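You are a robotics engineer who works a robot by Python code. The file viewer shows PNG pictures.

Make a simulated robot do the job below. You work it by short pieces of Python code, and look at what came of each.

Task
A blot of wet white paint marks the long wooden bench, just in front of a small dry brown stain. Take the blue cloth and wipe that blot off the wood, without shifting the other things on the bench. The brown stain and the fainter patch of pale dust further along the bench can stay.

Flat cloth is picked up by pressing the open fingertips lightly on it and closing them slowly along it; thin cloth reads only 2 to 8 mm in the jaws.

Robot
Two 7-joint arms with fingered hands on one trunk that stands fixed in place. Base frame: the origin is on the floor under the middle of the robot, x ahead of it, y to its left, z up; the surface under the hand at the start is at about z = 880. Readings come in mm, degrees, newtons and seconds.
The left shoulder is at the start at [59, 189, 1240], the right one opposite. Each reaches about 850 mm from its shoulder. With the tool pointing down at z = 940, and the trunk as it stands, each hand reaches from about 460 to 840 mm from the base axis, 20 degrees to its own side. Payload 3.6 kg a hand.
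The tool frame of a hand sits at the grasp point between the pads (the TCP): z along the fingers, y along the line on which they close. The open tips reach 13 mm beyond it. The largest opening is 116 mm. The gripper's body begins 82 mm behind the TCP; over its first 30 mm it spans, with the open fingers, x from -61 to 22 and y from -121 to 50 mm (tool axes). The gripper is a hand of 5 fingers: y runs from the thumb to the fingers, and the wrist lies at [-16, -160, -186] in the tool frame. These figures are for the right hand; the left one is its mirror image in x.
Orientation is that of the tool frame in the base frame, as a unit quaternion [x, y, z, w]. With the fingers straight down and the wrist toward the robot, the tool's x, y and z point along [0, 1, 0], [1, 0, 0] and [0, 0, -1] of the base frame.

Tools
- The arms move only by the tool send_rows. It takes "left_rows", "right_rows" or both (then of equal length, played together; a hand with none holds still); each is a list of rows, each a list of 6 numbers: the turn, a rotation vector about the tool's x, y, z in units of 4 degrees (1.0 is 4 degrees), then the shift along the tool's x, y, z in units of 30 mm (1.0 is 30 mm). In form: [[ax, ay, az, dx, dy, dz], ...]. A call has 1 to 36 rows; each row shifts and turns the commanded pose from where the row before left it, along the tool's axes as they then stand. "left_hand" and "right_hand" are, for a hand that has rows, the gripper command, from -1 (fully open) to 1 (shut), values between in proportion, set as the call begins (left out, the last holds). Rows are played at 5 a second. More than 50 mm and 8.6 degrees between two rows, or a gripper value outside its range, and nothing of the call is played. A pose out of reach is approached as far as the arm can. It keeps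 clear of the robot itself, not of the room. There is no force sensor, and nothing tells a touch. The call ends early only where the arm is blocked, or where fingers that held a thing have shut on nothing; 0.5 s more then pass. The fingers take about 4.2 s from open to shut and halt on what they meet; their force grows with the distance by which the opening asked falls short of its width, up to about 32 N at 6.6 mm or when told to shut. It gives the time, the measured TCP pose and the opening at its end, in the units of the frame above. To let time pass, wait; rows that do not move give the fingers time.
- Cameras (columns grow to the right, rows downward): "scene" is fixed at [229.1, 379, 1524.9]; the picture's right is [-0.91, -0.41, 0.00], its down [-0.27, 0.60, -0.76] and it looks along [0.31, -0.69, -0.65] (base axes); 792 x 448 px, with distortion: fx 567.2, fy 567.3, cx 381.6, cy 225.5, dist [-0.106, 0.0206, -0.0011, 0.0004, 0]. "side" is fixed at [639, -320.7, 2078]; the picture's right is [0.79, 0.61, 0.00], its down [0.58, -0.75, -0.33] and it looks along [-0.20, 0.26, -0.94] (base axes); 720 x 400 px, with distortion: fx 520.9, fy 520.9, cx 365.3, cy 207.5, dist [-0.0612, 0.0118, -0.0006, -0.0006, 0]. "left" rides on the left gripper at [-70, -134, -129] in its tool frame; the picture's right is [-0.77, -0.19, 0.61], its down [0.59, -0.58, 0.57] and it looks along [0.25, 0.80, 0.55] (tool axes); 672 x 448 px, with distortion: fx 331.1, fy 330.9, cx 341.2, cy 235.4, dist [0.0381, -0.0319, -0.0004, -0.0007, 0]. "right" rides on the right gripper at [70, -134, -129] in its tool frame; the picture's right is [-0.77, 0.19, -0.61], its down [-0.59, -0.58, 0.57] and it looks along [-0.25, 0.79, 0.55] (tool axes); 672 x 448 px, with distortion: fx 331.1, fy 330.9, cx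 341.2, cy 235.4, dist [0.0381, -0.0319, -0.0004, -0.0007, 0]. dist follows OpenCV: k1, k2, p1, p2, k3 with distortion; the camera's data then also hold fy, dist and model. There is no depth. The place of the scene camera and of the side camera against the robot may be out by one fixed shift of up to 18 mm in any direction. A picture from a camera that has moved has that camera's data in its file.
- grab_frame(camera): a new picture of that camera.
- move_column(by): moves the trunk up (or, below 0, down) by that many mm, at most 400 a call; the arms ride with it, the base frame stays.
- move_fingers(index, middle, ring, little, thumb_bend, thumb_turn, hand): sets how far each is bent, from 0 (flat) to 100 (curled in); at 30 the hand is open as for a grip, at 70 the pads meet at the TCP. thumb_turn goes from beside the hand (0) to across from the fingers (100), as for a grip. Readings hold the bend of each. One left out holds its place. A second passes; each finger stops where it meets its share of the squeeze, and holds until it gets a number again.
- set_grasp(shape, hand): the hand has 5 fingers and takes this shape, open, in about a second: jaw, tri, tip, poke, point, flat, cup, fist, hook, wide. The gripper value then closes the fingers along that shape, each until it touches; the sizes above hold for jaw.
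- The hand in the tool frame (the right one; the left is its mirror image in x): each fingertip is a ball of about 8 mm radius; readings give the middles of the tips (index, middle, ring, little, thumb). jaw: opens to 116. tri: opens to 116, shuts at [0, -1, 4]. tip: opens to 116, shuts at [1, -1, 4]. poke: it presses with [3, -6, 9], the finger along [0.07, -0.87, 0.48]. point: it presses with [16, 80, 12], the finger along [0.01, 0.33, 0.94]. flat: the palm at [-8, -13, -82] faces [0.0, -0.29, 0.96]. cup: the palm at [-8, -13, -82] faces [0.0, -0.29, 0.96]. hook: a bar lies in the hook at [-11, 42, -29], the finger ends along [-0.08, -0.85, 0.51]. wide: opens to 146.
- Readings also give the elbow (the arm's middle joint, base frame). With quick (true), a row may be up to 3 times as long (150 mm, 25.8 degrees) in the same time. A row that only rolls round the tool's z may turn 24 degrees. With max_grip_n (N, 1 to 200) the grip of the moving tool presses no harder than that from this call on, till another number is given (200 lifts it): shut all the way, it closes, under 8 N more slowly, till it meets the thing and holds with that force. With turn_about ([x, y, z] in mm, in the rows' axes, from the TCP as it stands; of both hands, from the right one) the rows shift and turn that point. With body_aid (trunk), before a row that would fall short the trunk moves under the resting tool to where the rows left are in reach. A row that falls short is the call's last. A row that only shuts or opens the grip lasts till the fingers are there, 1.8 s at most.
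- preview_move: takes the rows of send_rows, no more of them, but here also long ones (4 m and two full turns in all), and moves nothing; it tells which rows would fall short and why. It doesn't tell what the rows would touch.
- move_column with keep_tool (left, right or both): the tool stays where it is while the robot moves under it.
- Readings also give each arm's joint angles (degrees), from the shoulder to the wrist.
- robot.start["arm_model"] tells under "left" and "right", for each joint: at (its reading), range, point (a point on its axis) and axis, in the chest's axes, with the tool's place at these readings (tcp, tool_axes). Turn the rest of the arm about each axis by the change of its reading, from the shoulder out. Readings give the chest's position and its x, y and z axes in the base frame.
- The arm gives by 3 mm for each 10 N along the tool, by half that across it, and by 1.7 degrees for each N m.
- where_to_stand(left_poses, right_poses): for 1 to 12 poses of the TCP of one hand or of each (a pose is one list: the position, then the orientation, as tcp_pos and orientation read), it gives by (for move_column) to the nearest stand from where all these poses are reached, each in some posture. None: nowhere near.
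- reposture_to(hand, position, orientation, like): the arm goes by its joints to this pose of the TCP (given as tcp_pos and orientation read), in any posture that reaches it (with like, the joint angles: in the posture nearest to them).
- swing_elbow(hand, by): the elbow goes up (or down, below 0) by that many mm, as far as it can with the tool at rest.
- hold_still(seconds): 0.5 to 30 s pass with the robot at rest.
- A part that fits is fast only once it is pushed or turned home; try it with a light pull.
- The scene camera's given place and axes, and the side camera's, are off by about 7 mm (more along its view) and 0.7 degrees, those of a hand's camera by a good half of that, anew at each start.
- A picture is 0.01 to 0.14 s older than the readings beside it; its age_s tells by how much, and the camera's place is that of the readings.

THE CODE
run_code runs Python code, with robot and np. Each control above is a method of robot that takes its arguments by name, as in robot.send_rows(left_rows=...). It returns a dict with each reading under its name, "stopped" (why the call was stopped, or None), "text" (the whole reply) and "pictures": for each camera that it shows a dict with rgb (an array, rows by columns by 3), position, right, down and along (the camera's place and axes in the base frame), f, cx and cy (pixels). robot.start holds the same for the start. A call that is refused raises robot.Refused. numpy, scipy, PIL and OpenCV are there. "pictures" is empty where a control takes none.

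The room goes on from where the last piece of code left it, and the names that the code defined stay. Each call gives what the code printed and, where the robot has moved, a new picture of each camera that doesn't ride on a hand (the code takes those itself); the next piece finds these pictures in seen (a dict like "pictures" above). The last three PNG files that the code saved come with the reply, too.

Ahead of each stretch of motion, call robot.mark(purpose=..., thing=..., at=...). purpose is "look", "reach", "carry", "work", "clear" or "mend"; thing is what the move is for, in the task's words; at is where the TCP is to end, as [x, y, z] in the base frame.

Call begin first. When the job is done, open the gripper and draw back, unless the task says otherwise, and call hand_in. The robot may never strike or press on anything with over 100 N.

Request:
begin()

```text
The code runs in /workdir/runs/start0.
t: 0.0
left_tcp_pos: [601.3, 45.9, 1151.4]
left_orientation: [0.707, 0.707, 0.0, -0.001]
left_gripper_width: 116.0
left_shape: jaw
left_bend: [30.0, 30.0, 30.0, 30.0, 30.0, 98.0]
left_fingertips: [[-9.1, 66.3, 5.6], [9.8, 66.1, 5.2], [27.8, 65.3, -0.2], [44.0, 65.5, -20.2], [0.1, -66.8, 4.3]]
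left_joint angles: [67.5, 26.7, -24.5, 104.3, 25.5, -107.7, 45.4]
left_elbow: [347.6, 255.8, 1141.4]
right_tcp_pos: [418.2, -340.5, 1110.1]
right_orientation: [0.707, 0.707, 0.001, -0.001]
right_gripper_width: 116.1
right_shape: jaw
right_bend: [30.0, 30.0, 30.0, 30.0, 30.0, 98.0]
right_fingertips: [[9.6, 65.7, 5.0], [-10.3, 65.8, 4.4], [-28.4, 66.2, 0.4], [-44.4, 65.8, -20.8], [0.3, -67.5, 3.4]]
right_joint angles: [15.2, 146.7, -32.9, 136.6, 32.6, -8.3, 105.3]
right_elbow: [34.9, -377.1, 1479.9]
trunk travel left (down, up): [-423.0, 340.0]
chest position: [19.8, -0.7, 1229.4]
chest axes: [[0.9979, -0.0002, -0.0654], [0.0002, 1.0, 0.0002], [0.0654, -0.0002, 0.9979]]
at 0 s; pictures: scene, side
```

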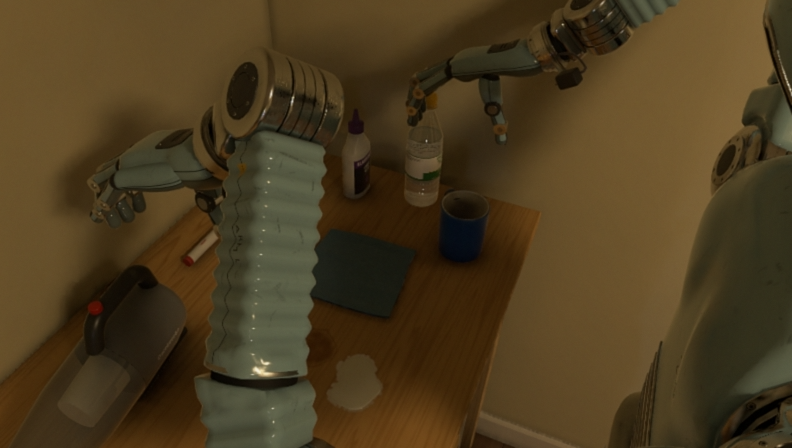

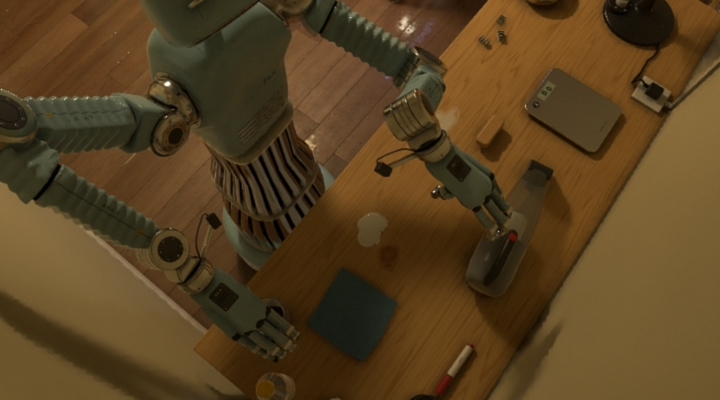

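```python
from PIL import Image
import cv2
print(robot.start.keys())
print(robot.start['arm_model'])
P={}
for c in ['scene','side','left','right']:
    r=robot.grab_frame(camera=c)
    P[c]=r['pictures'][c]
    print(c,{k:v for k,v in P[c].items() if k!='rgb'})
def up(img,s=2,g=0.7):
    im=(255*(img/255.)**g).astype(np.uint8)
    return cv2.resize(im,None,fx=s,fy=s,interpolation=cv2.INTER_CUBIC)
Image.fromarray(up(P['side']['rgb'])).save('side.png')
Image.fromarray(up(P['scene']['rgb'])).save('scene.png')
Image.fromarray(up(np.vstack([P['left']['rgb'],P['right']['rgb']]),1.5)).save('hands.png')
```

```text
dict_keys(['stopped', 'text', 't', 'left_tcp_pos', 'left_orientation', 'left_gripper_width', 'left_shape', 'left_bend', 'left_fingertips', 'left_joint angles', 'left_elbow', 'right_tcp_pos', 'right_orientation', 'right_gripper_width', 'right_shape', 'right_bend', 'right_fingertips', 'right_joint angles', 'right_elbow', 'trunk travel left (down, up)', 'chest position', 'chest axes', 'pictures', 'arm_model'])
{'left': {'at': [67.46, 26.72, -24.53, 104.28, 25.47, -107.72, 45.44], 'range': [[-66.0, 170.0], [-23.0, 147.0], [-147.0, 147.0], [2.0, 144.0], [-164.0, 164.0], [-115.0, 115.0], [-172.0, 172.0]], 'point': [[19.6, 124.8, 0.1], [38.2, 189.2, 11.9], [123.5, 214.4, -17.3], [334.4, 255.0, -66.3], [379.2, 195.5, -4.6], [413.4, 62.6, 135.1], [456.6, 62.6, 101.1]], 'axis': [[0.0001, -0.9554, -0.2953], [0.383, -0.2728, 0.8825], [-0.911, -0.2698, 0.312], [-0.0198, -0.7268, -0.6865], [-0.1746, 0.6786, -0.7134], [-0.4412, -0.7017, -0.5594], [-0.7853, 0.0002, 0.6191]], 'slides': [False, False, False, False, False, False, False], 'tcp': [585.4, 46.3, -40.3], 'tool_axes': [[0.0002, 1.0, -0.0002], [0.9979, -0.0002, 0.0654], [0.0654, -0.0002, -0.9979]]}, 'right': {'at': [15.18, 146.68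, -32.88, 136.62, 32.63, -8.34, 105.34], 'range': [[-66.0, 170.0], [-23.0, 147.0], [-147.0, 147.0], [2.0, 144.0], [-164.0, 164.0], [-115.0, 115.0], [-172.0, 172.0]], 'point': [[19.6, -124.3, 0.1], [24.9, -192.2, 0.8], [9.3, -244.2, 77.0], [-0.3, -376.8, 252.8], [85.3, -383.1, 208.3], [232.8, -355.7, 82.4], [276.0, -355.7, 48.4]], 'axis': [[-0.0001, -0.9553, 0.2957], [-0.965, -0.0774, -0.2504], [-0.1667, -0.5558, 0.8144], [0.354, 0.7372, 0.5755], [0.7532, 0.14, -0.6427], [0.5971, 0.2644, 0.7574], [0.7853, 0.0001, -0.6191]], 'slides': [False, False, False, False, False, False, False], 'tcp': [404.8, -339.5, -93.0], 'tool_axes': [[0.0, 1.0, 0.0001], [0.9979, 0.0, 0.0654], [0.0654, 0.0001, -0.9979]]}}
scene {'position': array([ 229.1,  379. , 1524.9]), 'right': array([-0.9125, -0.409 ,  0.    ]), 'down': array([-0.2669,  0.5955, -0.7577]), 'along': array([ 0.3099, -0.6915, -0.6525]), 'f': 567.2, 'cx': 381.6, 'cy': 225.5, 'fy': 567.3, 'dist': array([-0.106 ,  0.0206, -0.0011,  0.0004,  0.    ]), 'model': 'radial', 'age_s': 0.021}
side {'position': array([ 639. , -320.7, 2078. ]), 'right': array([0.7914, 0.6112, 0.    ]), 'down': array([ 0.5771, -0.7472, -0.3297]), 'along': array([-0.2015,  0.261 , -0.9441]), 'f': 520.9, 'cx': 365.3, 'cy': 207.5, 'fy': 520.9, 'dist': array([-0.0612,  0.0118, -0.0006, -0.0006,  0.    ]), 'model': 'radial', 'age_s': 0.035}
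left {'position': array([ 466.5,  -24.3, 1280.2]), 'right': array([-0.1886, -0.7687, -0.6112]), 'down': array([-0.5772,  0.5903, -0.5644]), 'along': array([ 0.7946,  0.2463, -0.5549]), 'f': 331.1, 'cx': 341.2, 'cy': 235.4, 'fy': 330.9, 'dist': array([ 0.0381, -0.0319, -0.0004, -0.0007,  0.    ]), 'model': 'radial', 'age_s': 0.027}
right {'position': array([ 282.9, -268.9, 1239.7]), 'right': array([ 0.1871, -0.7696,  0.6105]), 'down': array([-0.5768, -0.5891, -0.5659]), 'along': array([ 0.7952, -0.2462, -0.5541]), 'f': 331.1, 'cx': 341.2, 'cy': 235.4, 'fy': 330.9, 'dist': array([ 0.0381, -0.0319, -0.0004, -0.0007,  0.    ]), 'model': 'radial', 'age_s': 0.032}
at 0 s; pictures: side.png, scene.png, hands.png
```

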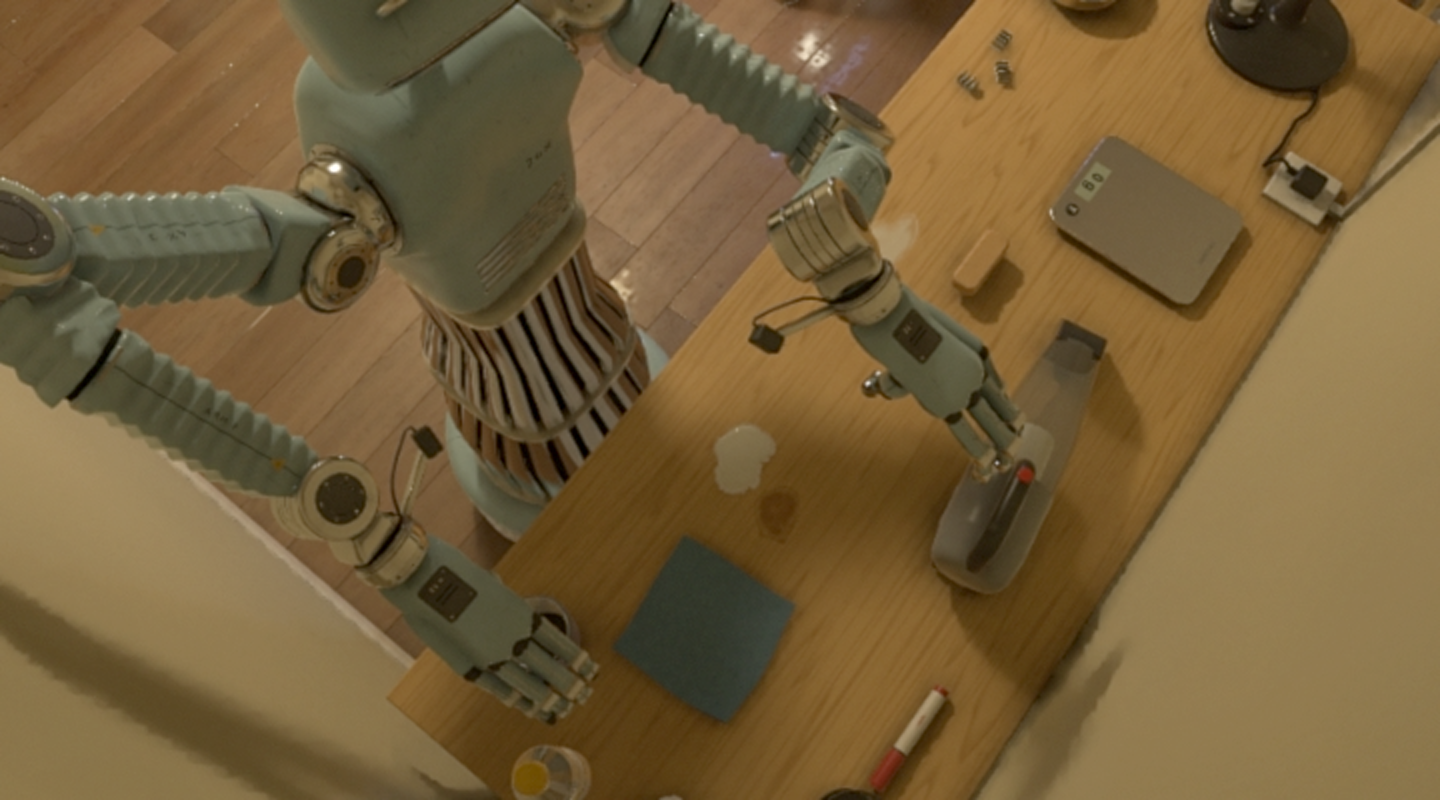

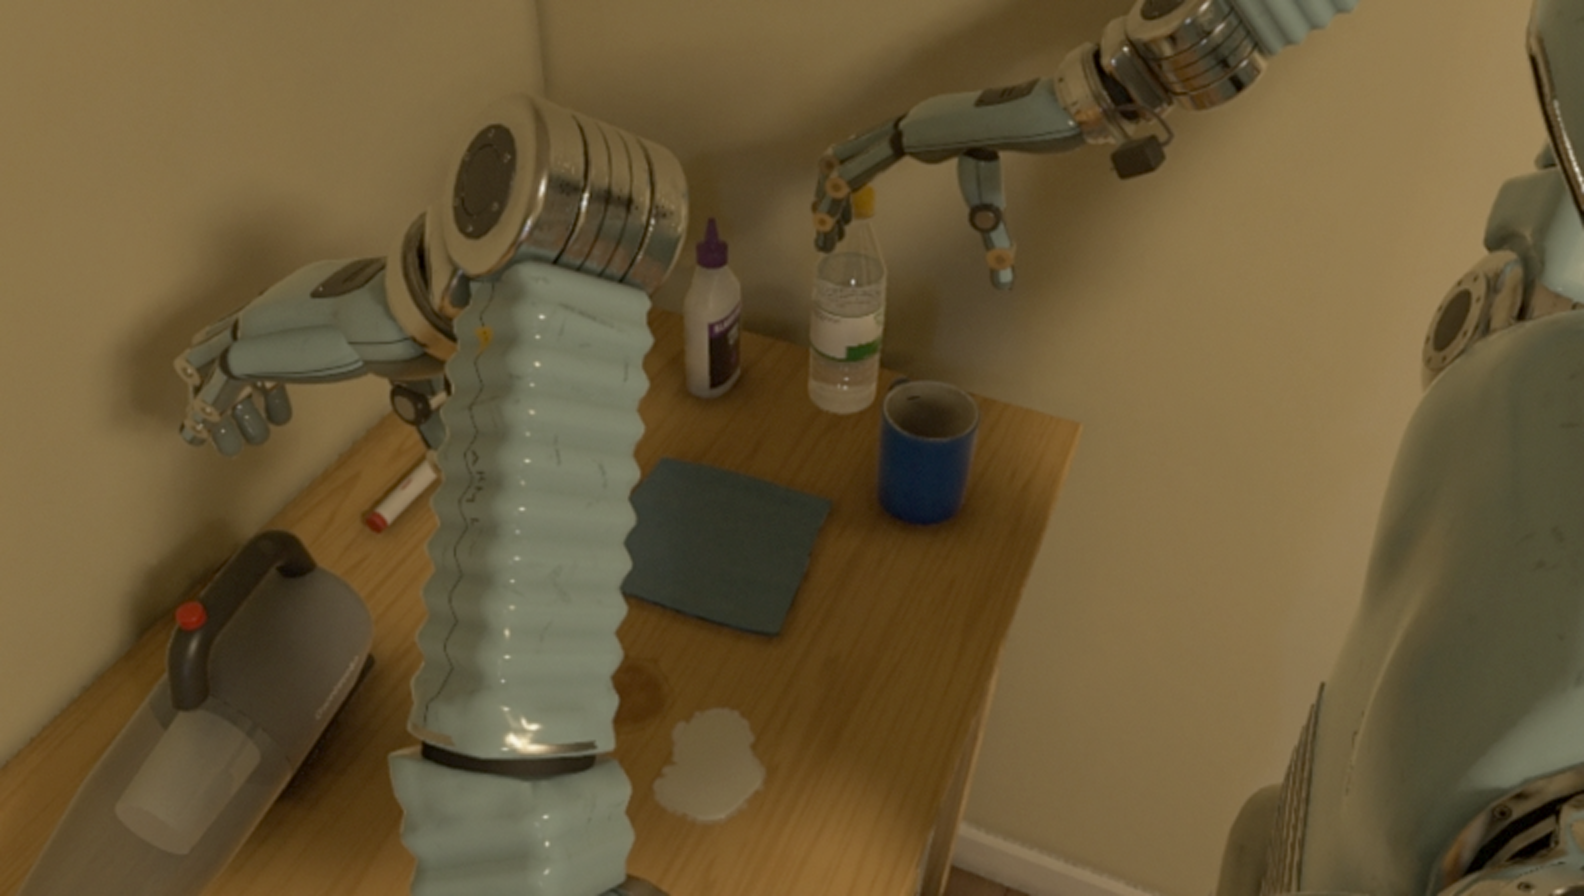

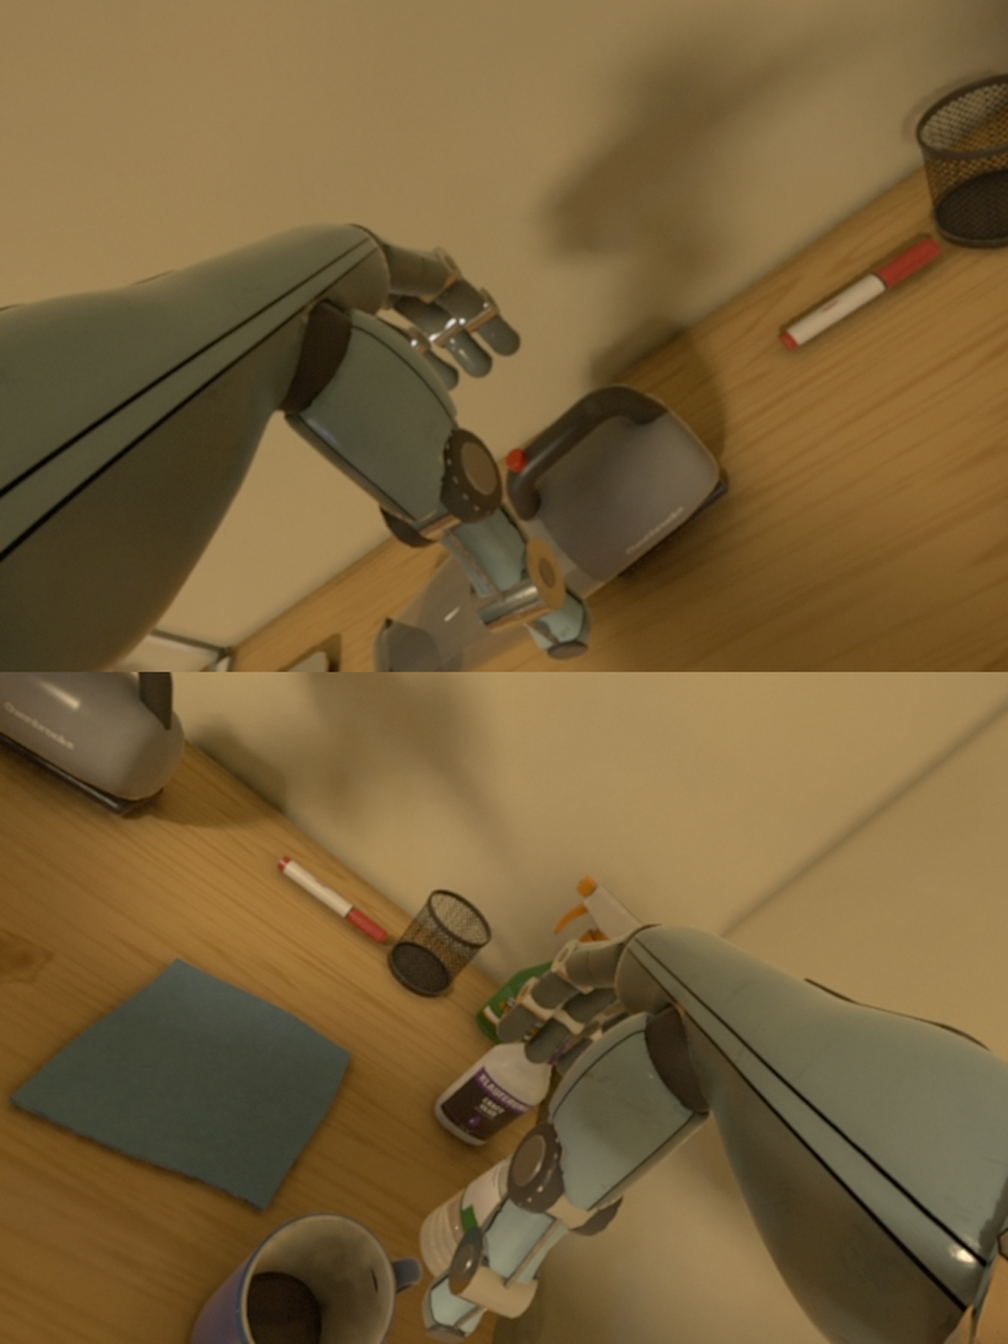

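```python
from scipy.spatial.transform import Rotation as Rot
def ray(p,u,v):
    K=np.array([[p['f'],0,p['cx']],[0,p.get('fy',p['f']),p['cy']],[0,0,1]])
    n=cv2.undistortPoints(np.array([[[u,v]]],float),K,np.array(p['dist']))[0,0]
    d=n[0]*np.array(p['right'])+n[1]*np.array(p['down'])+np.array(p['along'])
    return np.array(p['position'],float),d/np.linalg.norm(d)
def onz(p,u,v,z=880):
    o,d=ray(p,u,v); return o+d*(z-o[2])/d[2]
def tri(*obs):
    A=np.zeros((3,3));b=np.zeros(3);R=[]
    for p,u,v in obs:
        o,d=ray(p,u,v);M=np.eye(3)-np.outer(d,d);A+=M;b+=M@o;R.append((o,M))
    x=np.linalg.solve(A,b)
    return x.round(1),[round(float(np.linalg.norm(M@(x-o))),1) for o,M in R]
def proj(p,X):
    X=np.atleast_2d(np.array(X,float))-np.array(p['position'])
    C=np.stack([X@p['right'],X@p['down'],X@p['along']],1)
    K=np.array([[p['f'],0,p['cx']],[0,p.get('fy',p['f']),p['cy']],[0,0,1]])
    return cv2.projectPoints(C,np.zeros(3),np.zeros(3),K,np.array(p['dist']))[0][:,0]
def U(c,u,v,s): return (P[c],(u+.5)/s-.5,(v+.5)/s-.5)
sd=lambda u,v:U('side',u,v,2); sc=lambda u,v:U('scene',u,v,2); rt=lambda u,v:U('right',u,v-672,1.5); lf=lambda u,v:U('left',u,v,1.5)
obs={'A':[sd(686,535),sc(778,634),rt(11,1101)],'B':[sd(795,604),rt(178,960)],'C':[sd(725,722),sc(665,459),rt(350,1055)],'D':[sd(616,648),sc(831,503),rt(264,1209)],
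'pen':[sd(940,693),sc(377,521),rt(284,864),lf(788,339)],'blot':[sd(743,459),sc(711,766)],'stain':[sd(778,511),rt(15,958)],'btn':[sd(1025,472),sc(191,615),lf(516,460)]}
for k,o in obs.items():
    print(k,tri(*o),[onz(*x).round(0)[:2] for x in o])
print('mug rim',tri(sd(545,625),sc(930,409),rt(318,1295)))
print('mug base',onz(*sc(920,490)))
print('bottle cap',tri(sd(531,779),sc(862,192)), onz(*sc(843,390)))
print('glue',onz(*sc(712,378)))
print('edge',[onz(*sd(*q)).round(0) for q in [(388,697),(600,450),(975,0)]],[onz(*sc(*q)).round(0) for q in [(1080,424),(920,880)]])
def topdown(p,z=880,x0=200,x1=850,y0=-560,y1=400,s=1.5):
    xs=np.arange(x1,x0,-1/s);ys=np.arange(y1,y0,-1/s)
    X,Y=np.meshgrid(xs,ys,indexing='ij')
    W=np.stack([X.ravel(),Y.ravel(),np.full(X.size,z)],1)-p['position']
    c=np.stack([W@p['right'],W@p['down'],W@p['along']],1)
    x=c[:,0]/c[:,2];y=c[:,1]/c[:,2];r2=x*x+y*y;k1,k2,p1,p2,_=p['dist']
    g=1+k1*r2+k2*r2*r2
    u=p['f']*(x*g+2*p1*x*y+p2*(r2+2*x*x))+p['cx'];v=p['fy']*(y*g+p1*(r2+2*y*y)+2*p2*x*y)+p['cy']
    bad=(c[:,2]<=0)|(r2>2);u[bad]=-5
    im=cv2.remap(up(p['rgb'],1),u.reshape(X.shape).astype(np.float32),v.reshape(X.shape).astype(np.float32),cv2.INTER_CUBIC)
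    for gx in range(int(np.ceil(x0/50)*50),x1,50):
        for gy in range(int(np.ceil(y0/50)*50),y1,50):
            q=(int((y1-gy)*s),int((x1-gx)*s));cv2.circle(im,q,1,(255,255,255),-1)
            if gx%100==0 and gy%100==0: cv2.putText(im,f'{gx},{gy}',q,0,.35,(255,255,0))
    return im
Image.fromarray(topdown(P['side'])).save('t1.png');Image.fromarray(topdown(P['scene'])).save('t2.png');Image.fromarray(topdown(P['right'])).save('t3.png')
```

```text
A (array([ 438.3, -136. ,  866. ]), [8.5, 9.0, 2.8]) [array([ 432., -139.]), array([ 442., -121.]), array([ 432., -144.])]
B (array([ 582.3, -129.1,  883.6]), [2.4, 2.4]) [array([ 582., -126.]), array([ 586., -130.])]
C (array([ 607.6, -277.7,  871.4]), [9.6, 10.6, 6.3]) [array([ 598., -279.]), array([ 609., -260.]), array([ 603., -283.])]
D (array([ 456.6, -291.5,  862.9]), [8.5, 9.5, 6.4]) [array([ 451., -290.]), array([ 458., -268.]), array([ 449., -297.])]
pen (array([ 781.4, -104.7,  881.1]), [11.3, 13.8, 2.7, 9.2]) [array([ 770., -107.]), array([790., -94.]), array([ 779., -106.]), array([ 790., -113.])]
blot (array([433.9, -14.7, 861. ]), [10.2, 10.2]) [array([428., -25.]), array([436.,   2.])]
stain (array([505.4, -61.9, 884.5]), [11.2, 11.2]) [array([500., -50.]), array([511., -71.])]
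btn (array([ 708.9,  115.7, 1026.4]), [11.6, 10.9, 7.0]) [array([707., 169.]), array([857.,  50.]), array([860., 191.])]
mug rim (array([ 391.4, -326.9,  959.9]), [7.4, 7.4, 10.3])
mug base [ 395.33058626 -312.89127597  880.        ]
bottle cap (array([ 499.4, -433.2, 1076.9]), [3.8, 3.8]) [ 503.91908948 -414.61696429  880.        ]
glue [ 623.28008414 -381.38167665  880.        ]
edge [array([ 283., -491.,  880.]), array([ 285., -121.,  880.]), array([274., 725., 880.])] [array([ 290., -456.,  880.]), array([283.,  24., 880.])]
at 0 s; pictures: t1.png, t2.png, t3.png
```

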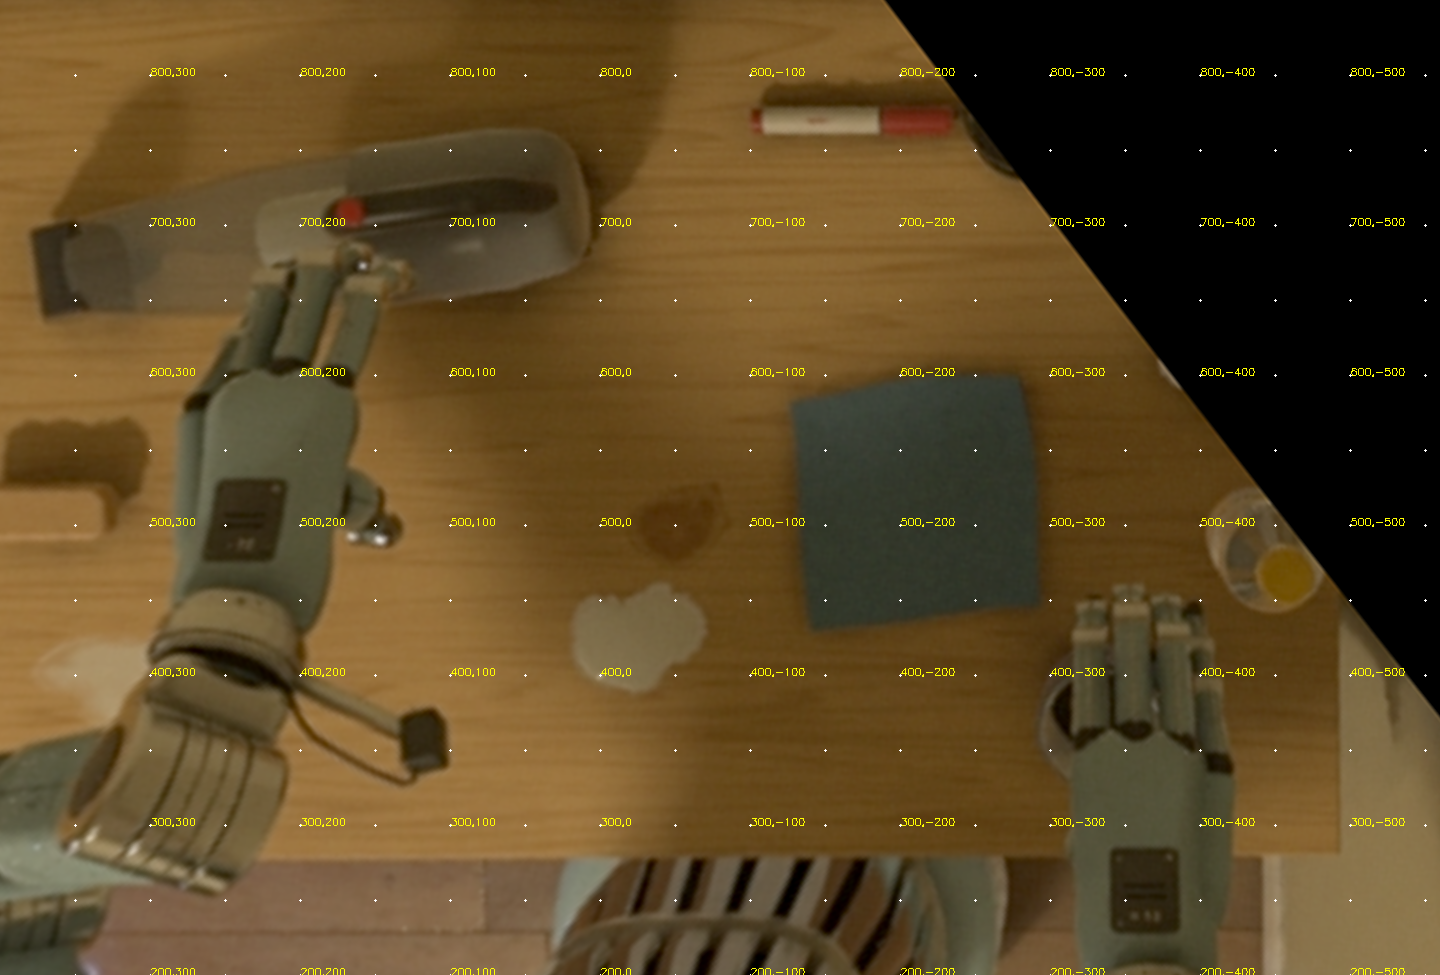

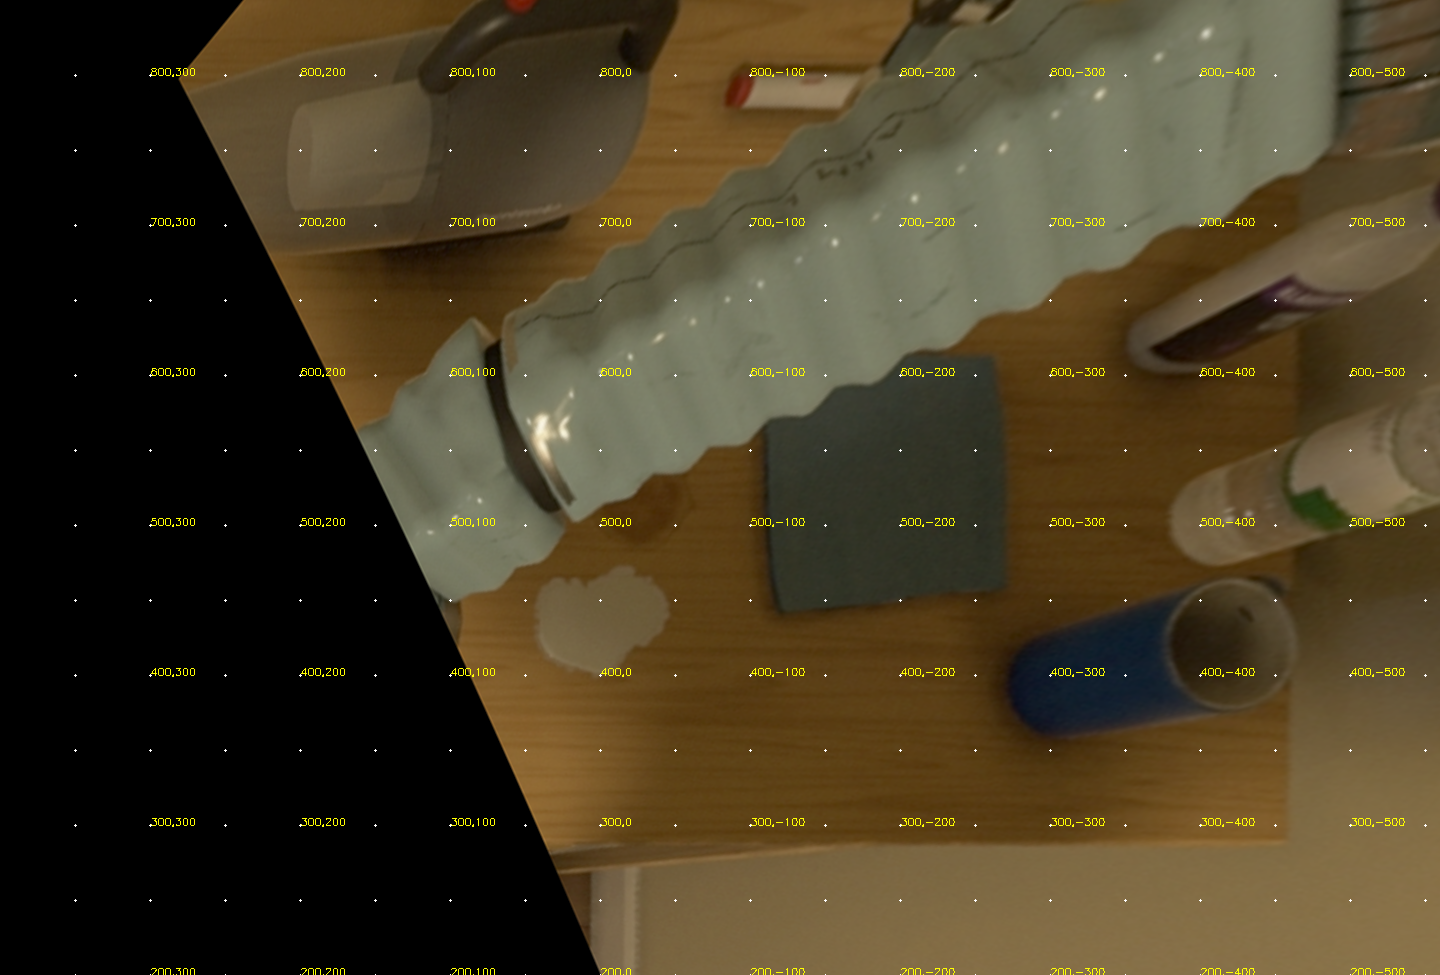

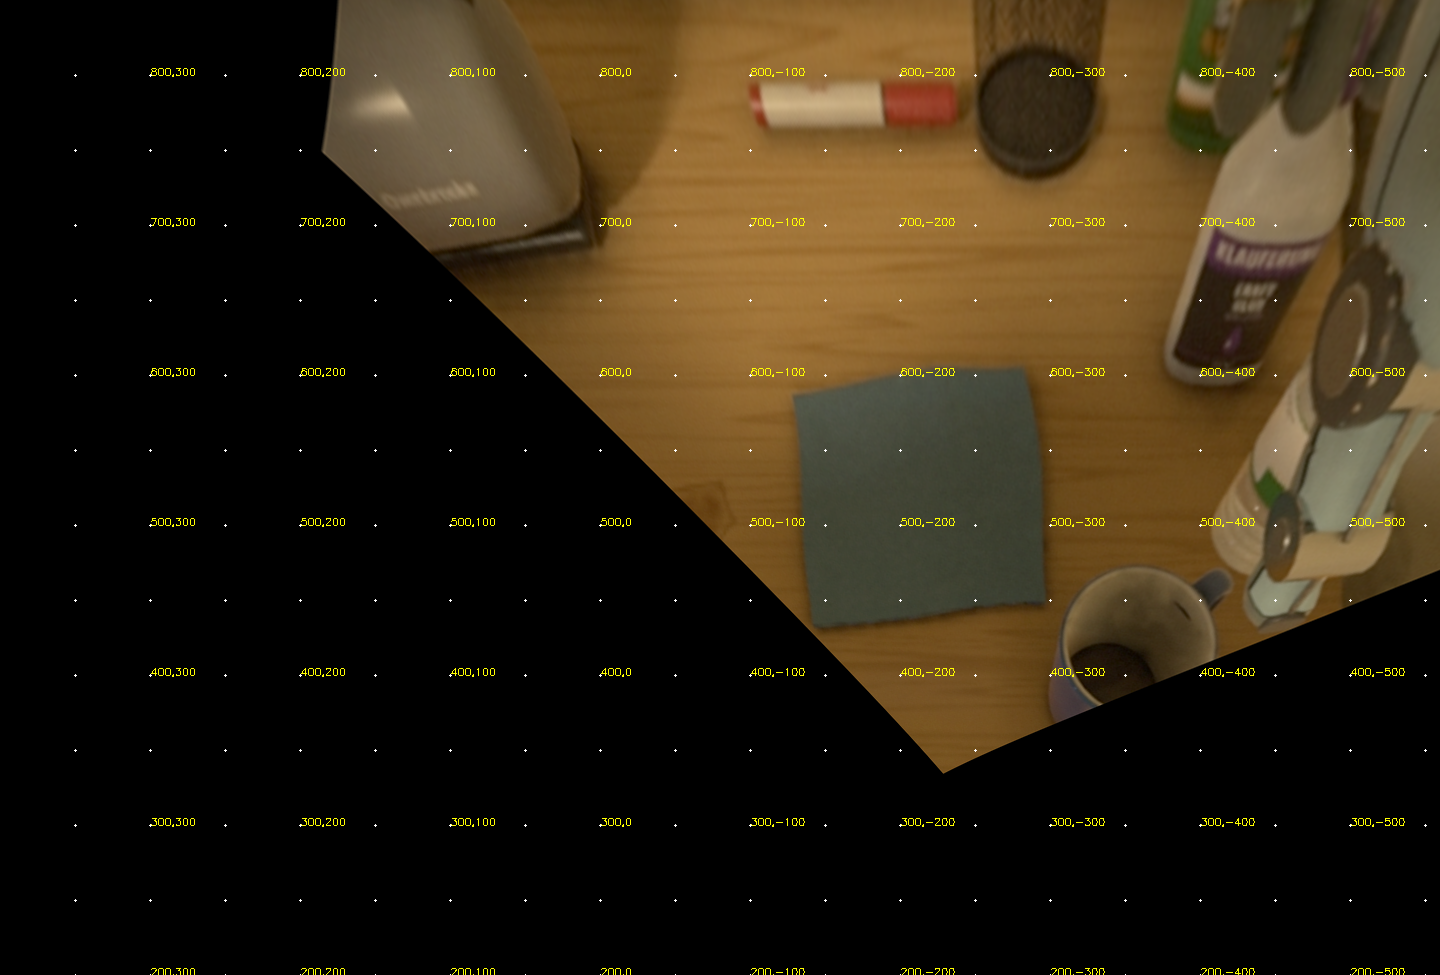

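```python
R0=np.array([[0,1,0],[1,0,0],[0,0,-1.]]).T
def ori(yaw=0,roll=0,pitch=0):
    return Rot.from_euler('z',yaw,degrees=True).as_matrix()@R0@Rot.from_euler('y',roll,degrees=True).as_matrix()@Rot.from_euler('x',pitch,degrees=True).as_matrix()
def mkrows(p,R,wps):
    # wps: (pos,R,n)
    rows=[];p=np.array(p,float)
    for q,Q,n in wps:
        q=np.array(q,float);rv=Rot.from_matrix(R.T@Q).as_rotvec()/n;d=(q-p)/n
        for i in range(n):
            rows.append([float(x) for x in np.r_[np.degrees(rv)/4,R.T@d/30]])
            R=R@Rot.from_rotvec(rv).as_matrix();p=p+d
    return rows,p,R
S=robot.start
cp=np.array(S['right_tcp_pos']);cR=Rot.from_quat(S['right_orientation']).as_matrix()
print((ori(0,5)@np.array([[9,8,5],[-10,8,4],[-28,9,0],[0,-9,3]]).T).T)
for yaw,yaw2 in [(0,0),(15,15),(15,30),(15,45),(15,60)]:
    rows,_,_=mkrows(cp,cR,[([517,-210,960],ori(yaw,4),3),([517,-210,892],ori(yaw,4),1),([517,-210,980],ori(yaw,4),1),([430,-120,940],ori(yaw2,4),1),([430,-110,892],ori(yaw2,4),1),([430,60,892],ori(yaw2,4),1),([380,60,892],ori(yaw2,4),1),([380,-100,892],ori(yaw2,4),1)])
    print(yaw,yaw2,robot.preview_move(right_rows=rows)['text'])
```

```text
[[  8.           9.401531    -4.19657181]
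 [  8.          -9.61332401  -4.85633622]
 [  9.         -27.89345155  -2.4403608 ]
 [ -9.           0.26146723  -2.98858409]]
0 0 every row is in reach
right fingertips at the last pose, as now bent (base frame): [[445.0, -90.0, 888.0], [445.0, -109.0, 887.0], [445.0, -128.0, 890.0], [445.0, -145.0, 909.0], [312.0, -99.0, 888.0]]
15 15 every row is in reach
right fingertips at the last pose, as now bent (base frame): [[441.0, -74.0, 888.0], [446.0, -92.0, 886.0], [451.0, -110.0, 890.0], [455.0, -126.0, 909.0], [315.0, -117.0, 888.0]]
15 30 every row is in reach
right fingertips at the last pose, as now bent (base frame): [[432.0, -59.0, 888.0], [441.0, -75.0, 886.0], [451.0, -91.0, 890.0], [459.0, -106.0, 909.0], [321.0, -133.0, 888.0]]
15 45 every row is in reach
right fingertips at the last pose, as now bent (base frame): [[420.0, -46.0, 888.0], [433.0, -60.0, 886.0], [446.0, -73.0, 890.0], [458.0, -85.0, 909.0], [332.0, -147.0, 888.0]]
15 60 every row is in reach
right fingertips at the last pose, as now bent (base frame): [[404.0, -38.0, 888.0], [421.0, -47.0, 886.0], [437.0, -57.0, 890.0], [452.0, -65.0, 909.0], [346.0, -158.0, 888.0]]
at 0 s; pictures: scene, side
```

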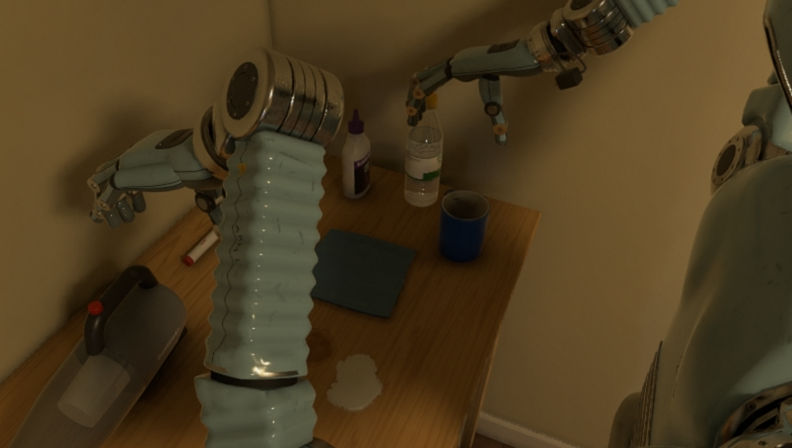

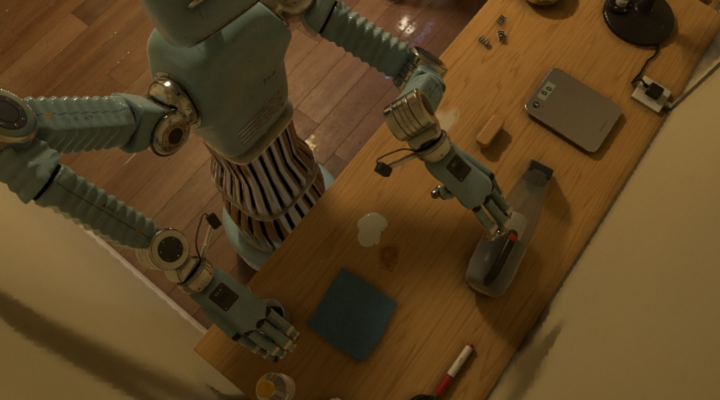

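```python
def go(wps,hand=None,**kw):
    global cp,cR,last
    rows,p,R=mkrows(cp,cR,wps)
    a=dict(right_rows=rows,**kw)
    if hand is not None:a['right_hand']=hand
    r=robot.send_rows(**a);last=r
    cp,cR=p,R
    rep(r);return r
def rep(r):
    M=Rot.from_quat(r['right_orientation']).as_matrix();m=np.array(r['right_tcp_pos'])
    print('t',r['t'],'stopped',r['stopped'],'cmd',cp.round(1),'meas',m,'drot',np.degrees(Rot.from_matrix(cR.T@M).as_rotvec()).round(2),'w',r['right_gripper_width'],'bend',r['right_bend'])
    print(' tips tool',r['right_fingertips']);print(' tips',(np.array(r['right_fingertips'])@M.T+m).round(1).tolist());print(' q',r['right_joint angles'],'elbow',r['right_elbow'],'chest',r['chest position'])
G=ori(5,4)
robot.mark(purpose='reach',thing='blue cloth',at=[518,-207,893])
go([([490,-240,1045],ori(4,3),5),([514,-212,985],G,3),([518,-207,935],G,3)],hand=-0.2)
h1=robot.grab_frame(camera='right')['pictures']['right']
Image.fromarray(up(h1['rgb'])).save('h.png')
Image.fromarray(topdown(h1)).save('t3.png')
```

```text
t 3.4 stopped None cmd [ 518. -207.  935.] meas [ 518.6 -207.9  934.5] drot [-0.01 -0.11 -0.03] w 70.2 bend [46.0, 46.0, 46.0, 46.0, 45.0, 99.0]
 tips tool [[9.7, 42.1, 4.4], [-10.5, 42.4, 4.1], [-27.5, 42.5, 0.1], [-43.8, 46.2, -16.9], [-0.2, -44.2, 4.8]]
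 tips [[559.7, -194.3, 930.8], [561.7, -214.3, 929.7], [563.3, -231.5, 932.5], [568.6, -248.5, 948.4], [474.6, -211.6, 929.7]]
 q [29.4, 68.0, -37.5, 123.8, 30.3, -59.0, 60.8] elbow [166.0, -465.6, 1127.8] chest [19.7, -0.7, 1229.8]
at 3 s; pictures: scene, side, h.png, t3.png
```

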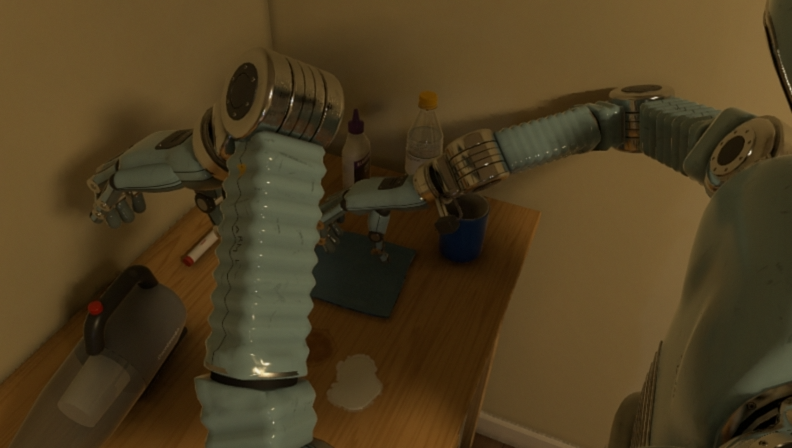

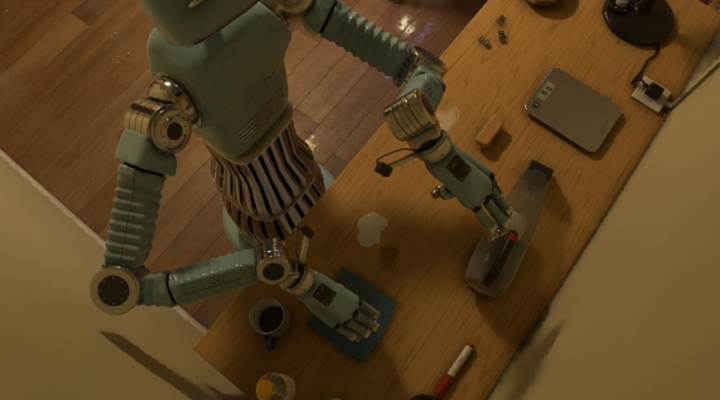

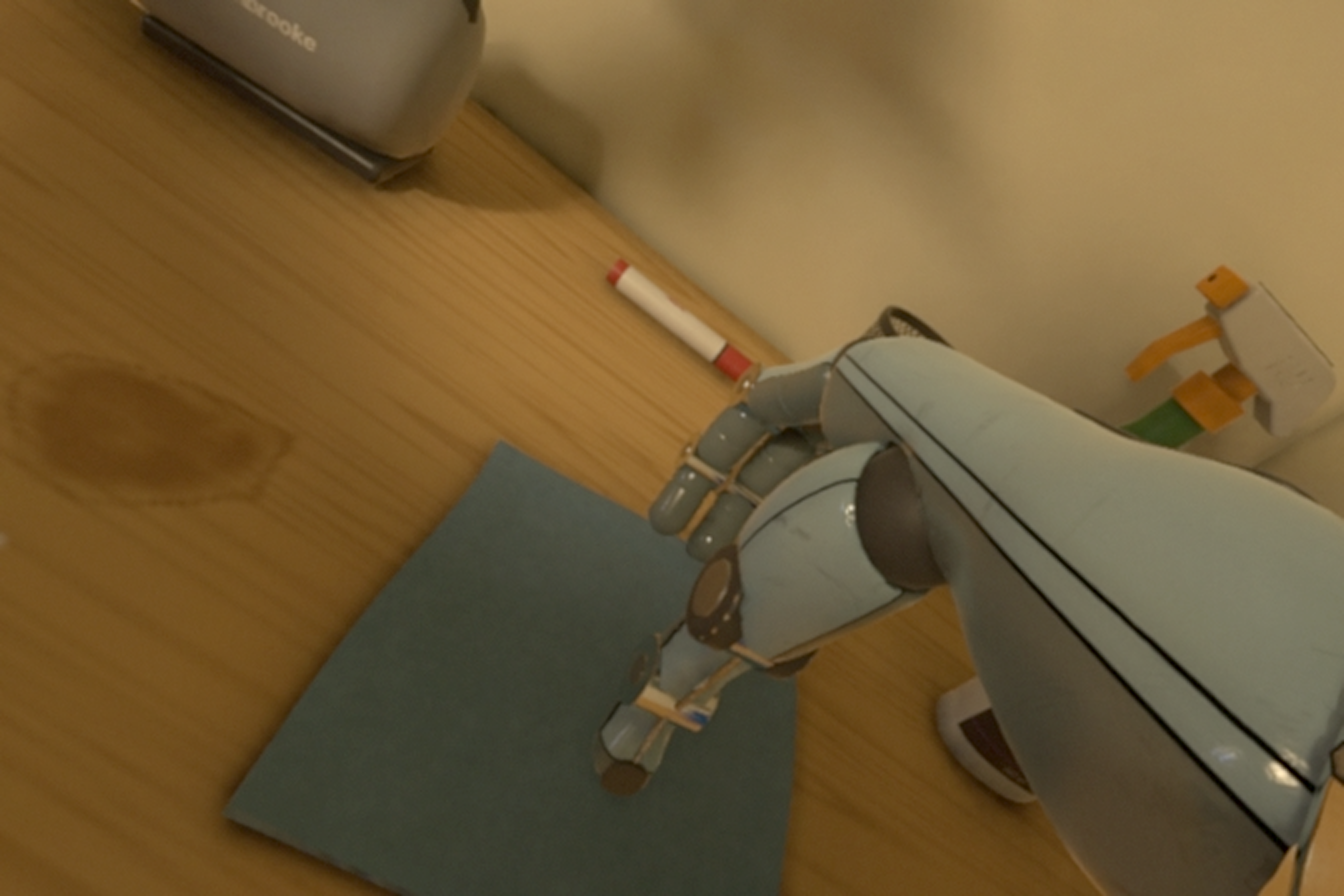

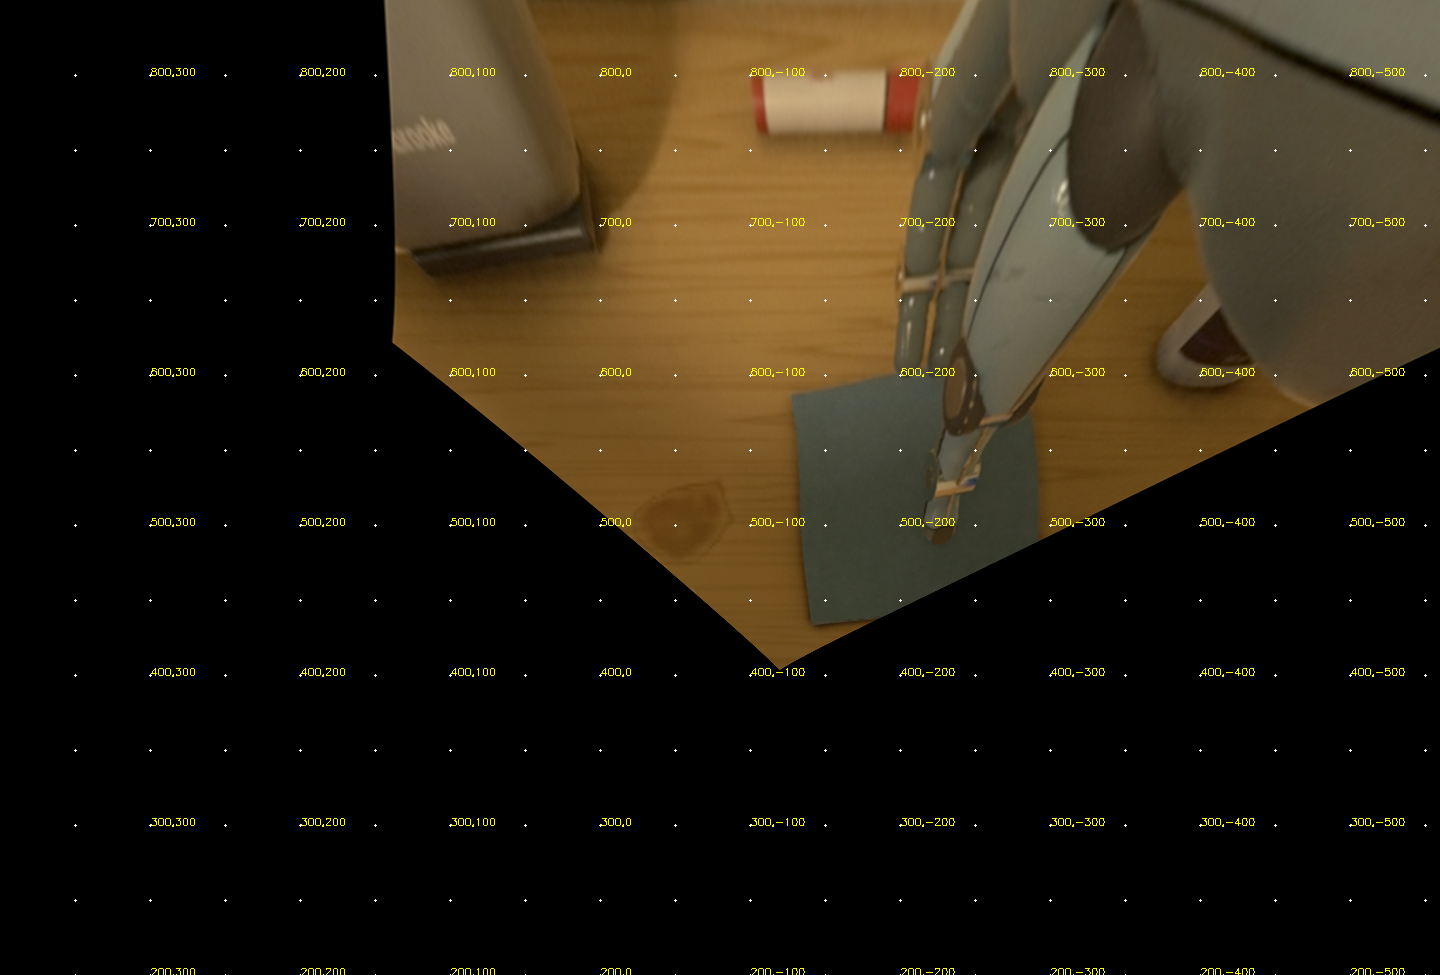

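```python
H=lambda u,v:(h1,(u+.5)/2-.5,(v+.5)/2-.5)
print('A',tri(rt(11,1101),H(226,815)),'B',tri(rt(178,960),H(501,441)),'pen',tri(rt(284,864),H(617,272)),'stain',tri(rt(53,958),H(294,437)))
print('skirting',[onz(*sc(*q),80).round(0) for q in [(965,825),(1210,885)]])
o,d=ray(*sc(543,70));print('corner',o+d*(835-o[0])/d[0], 'back edge',onz(*H(520,135)))
M=Rot.from_quat(last['right_orientation']).as_matrix();T=np.array(last['right_fingertips'])@M.T+last['right_tcp_pos']
print(proj(h1,T)*2)
print(proj(seen['scene'],T)*2)
Image.fromarray(up(seen['scene']['rgb'])).save('scene.png')
```

```text
A (array([ 435.7, -141.4,  872.8]), [0.3, 0.3]) B (array([ 590. , -127.9,  876. ]), [0.9, 0.9]) pen (array([ 777.6, -106.8,  881.2]), [0.2, 0.2]) stain (array([529.1, -80.5, 878.6]), [1.8, 1.8])
skirting [array([ 319., -524.,   80.]), array([ -24., -566.,   80.])]
corner [ 835.         -469.26976818 1114.39966611] back edge [855.52389252   9.2803315  880.        ]
[[681.58287188 502.1575445 ]
 [726.0337653  534.01087092]
 [769.08479741 554.95719174]
 [836.81555478 549.8204377 ]
 [646.7560506  742.07189793]]
[[677.31679785 477.28142738]
 [686.69691015 462.14382753]
 [694.4645052  446.11024192]
 [697.4306194  416.95557563]
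 [786.05875782 494.85023831]]
at 3 s; pictures: scene.png
```

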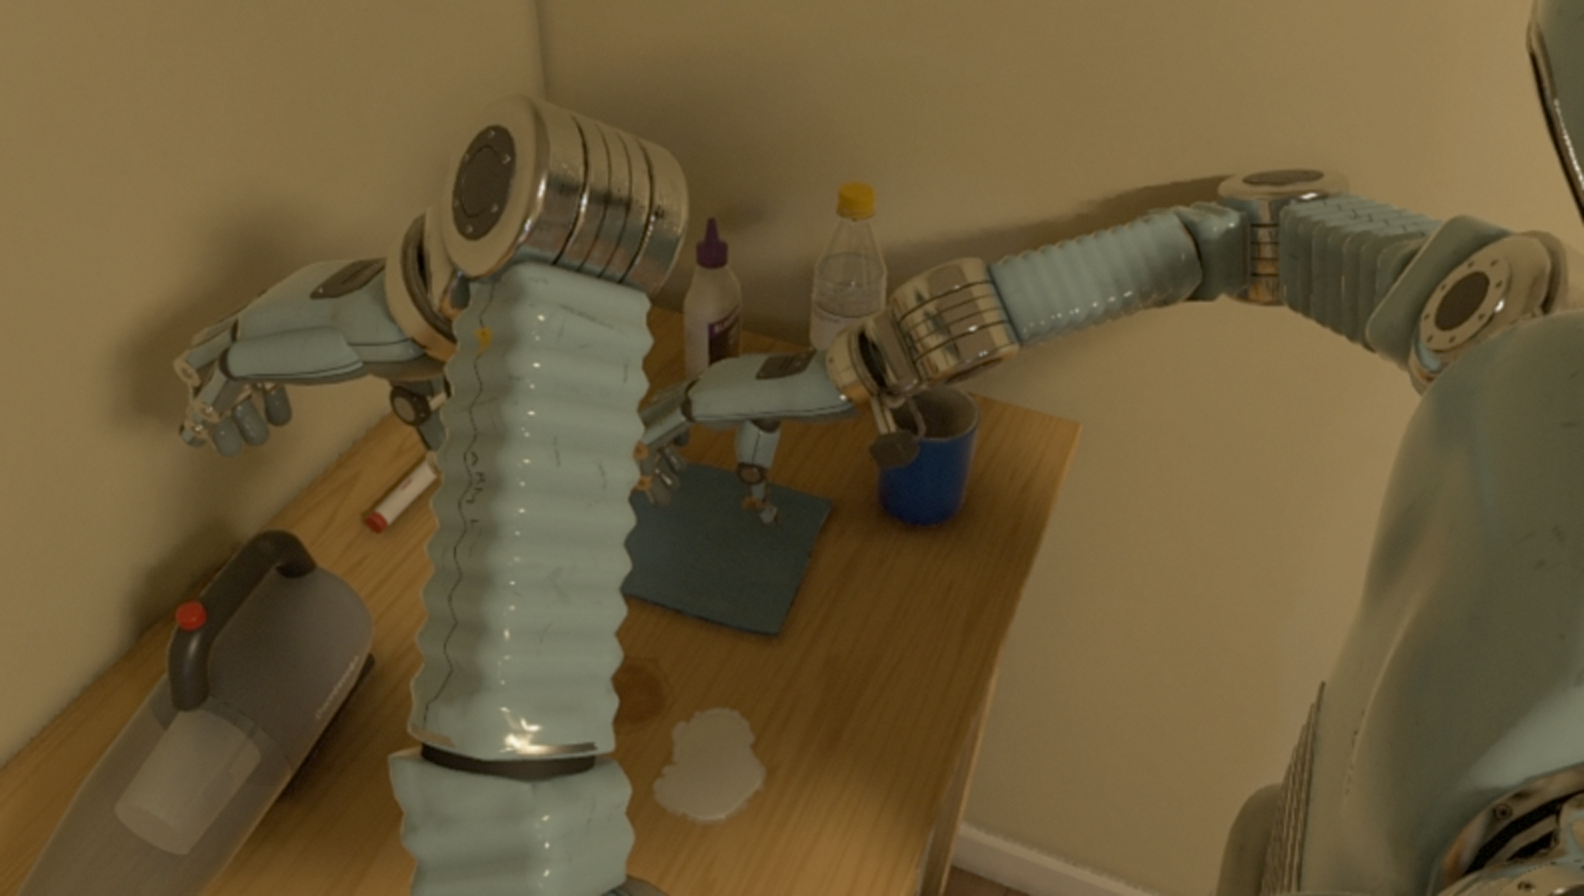

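```python
from scipy.optimize import least_squares
def crop(p,u0,v0,u1,v1,s=5,g=0.6): return up(p['rgb'][v0:v1,u0:u1],s,g)
Image.fromarray(crop(seen['scene'],440,380,640,448,6)).save('c1.png')
Image.fromarray(crop(seen['side'],0,150,320,400,4)).save('c2.png')
def adj(p,x):
    q=dict(p);R=Rot.from_rotvec(np.radians(x[3:])).as_matrix()
    q['position']=p['position']+x[:3]
    for k in ['right','down','along']:q[k]=R@p[k]
    return q
LT=np.array(S['left_fingertips'])@Rot.from_quat(S['left_orientation']).as_matrix().T+S['left_tcp_pos']
X=np.array([[434,-141,877],[451,-295,877],[604,-281,877],[772,-106,886],T[4],T[0],LT[2],LT[1],LT[0],[351,-340,1106.7]])
uv=(np.array([[778,634],[831,503],[665,459],[377,521],[767,513],[659,493],[228,442],[255,432],[279,412],[1003,279]])+.5)/2-.5
f=lambda x:np.r_[(proj(adj(P['scene'],x),X)-uv).ravel()/1.5,x[:3]/12,x[3:]/.7]
s=least_squares(f,np.zeros(6));xs=s.x;print(xs.round(1),s.fun.round(1))
SC=adj(P['scene'],xs)
for z in (60,80,100):print(onz(SC,482,411,z).round())
o,d=ray(SC,271.5,35)
for x in (835,850,865,880):print((o+d*(x-o[0])/d[0]).round())
print('bench corner',onz(SC,540,212,877).round(),'blot',onz(SC,355,383,877).round())
```

```text
[  4.6 -10.7  16.9  -0.1   1.4  -0.1] [-0.4  1.4 -0.   0.  -0.6  0.8  1.7  0.5  0.  -0.2 -0.  -0.1  0.4  0.2
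 -0.2 -0.6 -0.4 -0.4 -0.3 -1.5  0.4 -0.9  1.4 -0.1  2.  -0.1]
[ 291. -563.   60.]
[ 290. -551.   80.]
[ 289. -538.  100.]
[ 835. -492. 1113.]
[ 850. -514. 1102.]
[ 865. -535. 1091.]
[ 880. -557. 1081.]
bench corner [ 279. -493.  877.] blot [430. -19. 877.]
at 3 s; pictures: c1.png, c2.png
```

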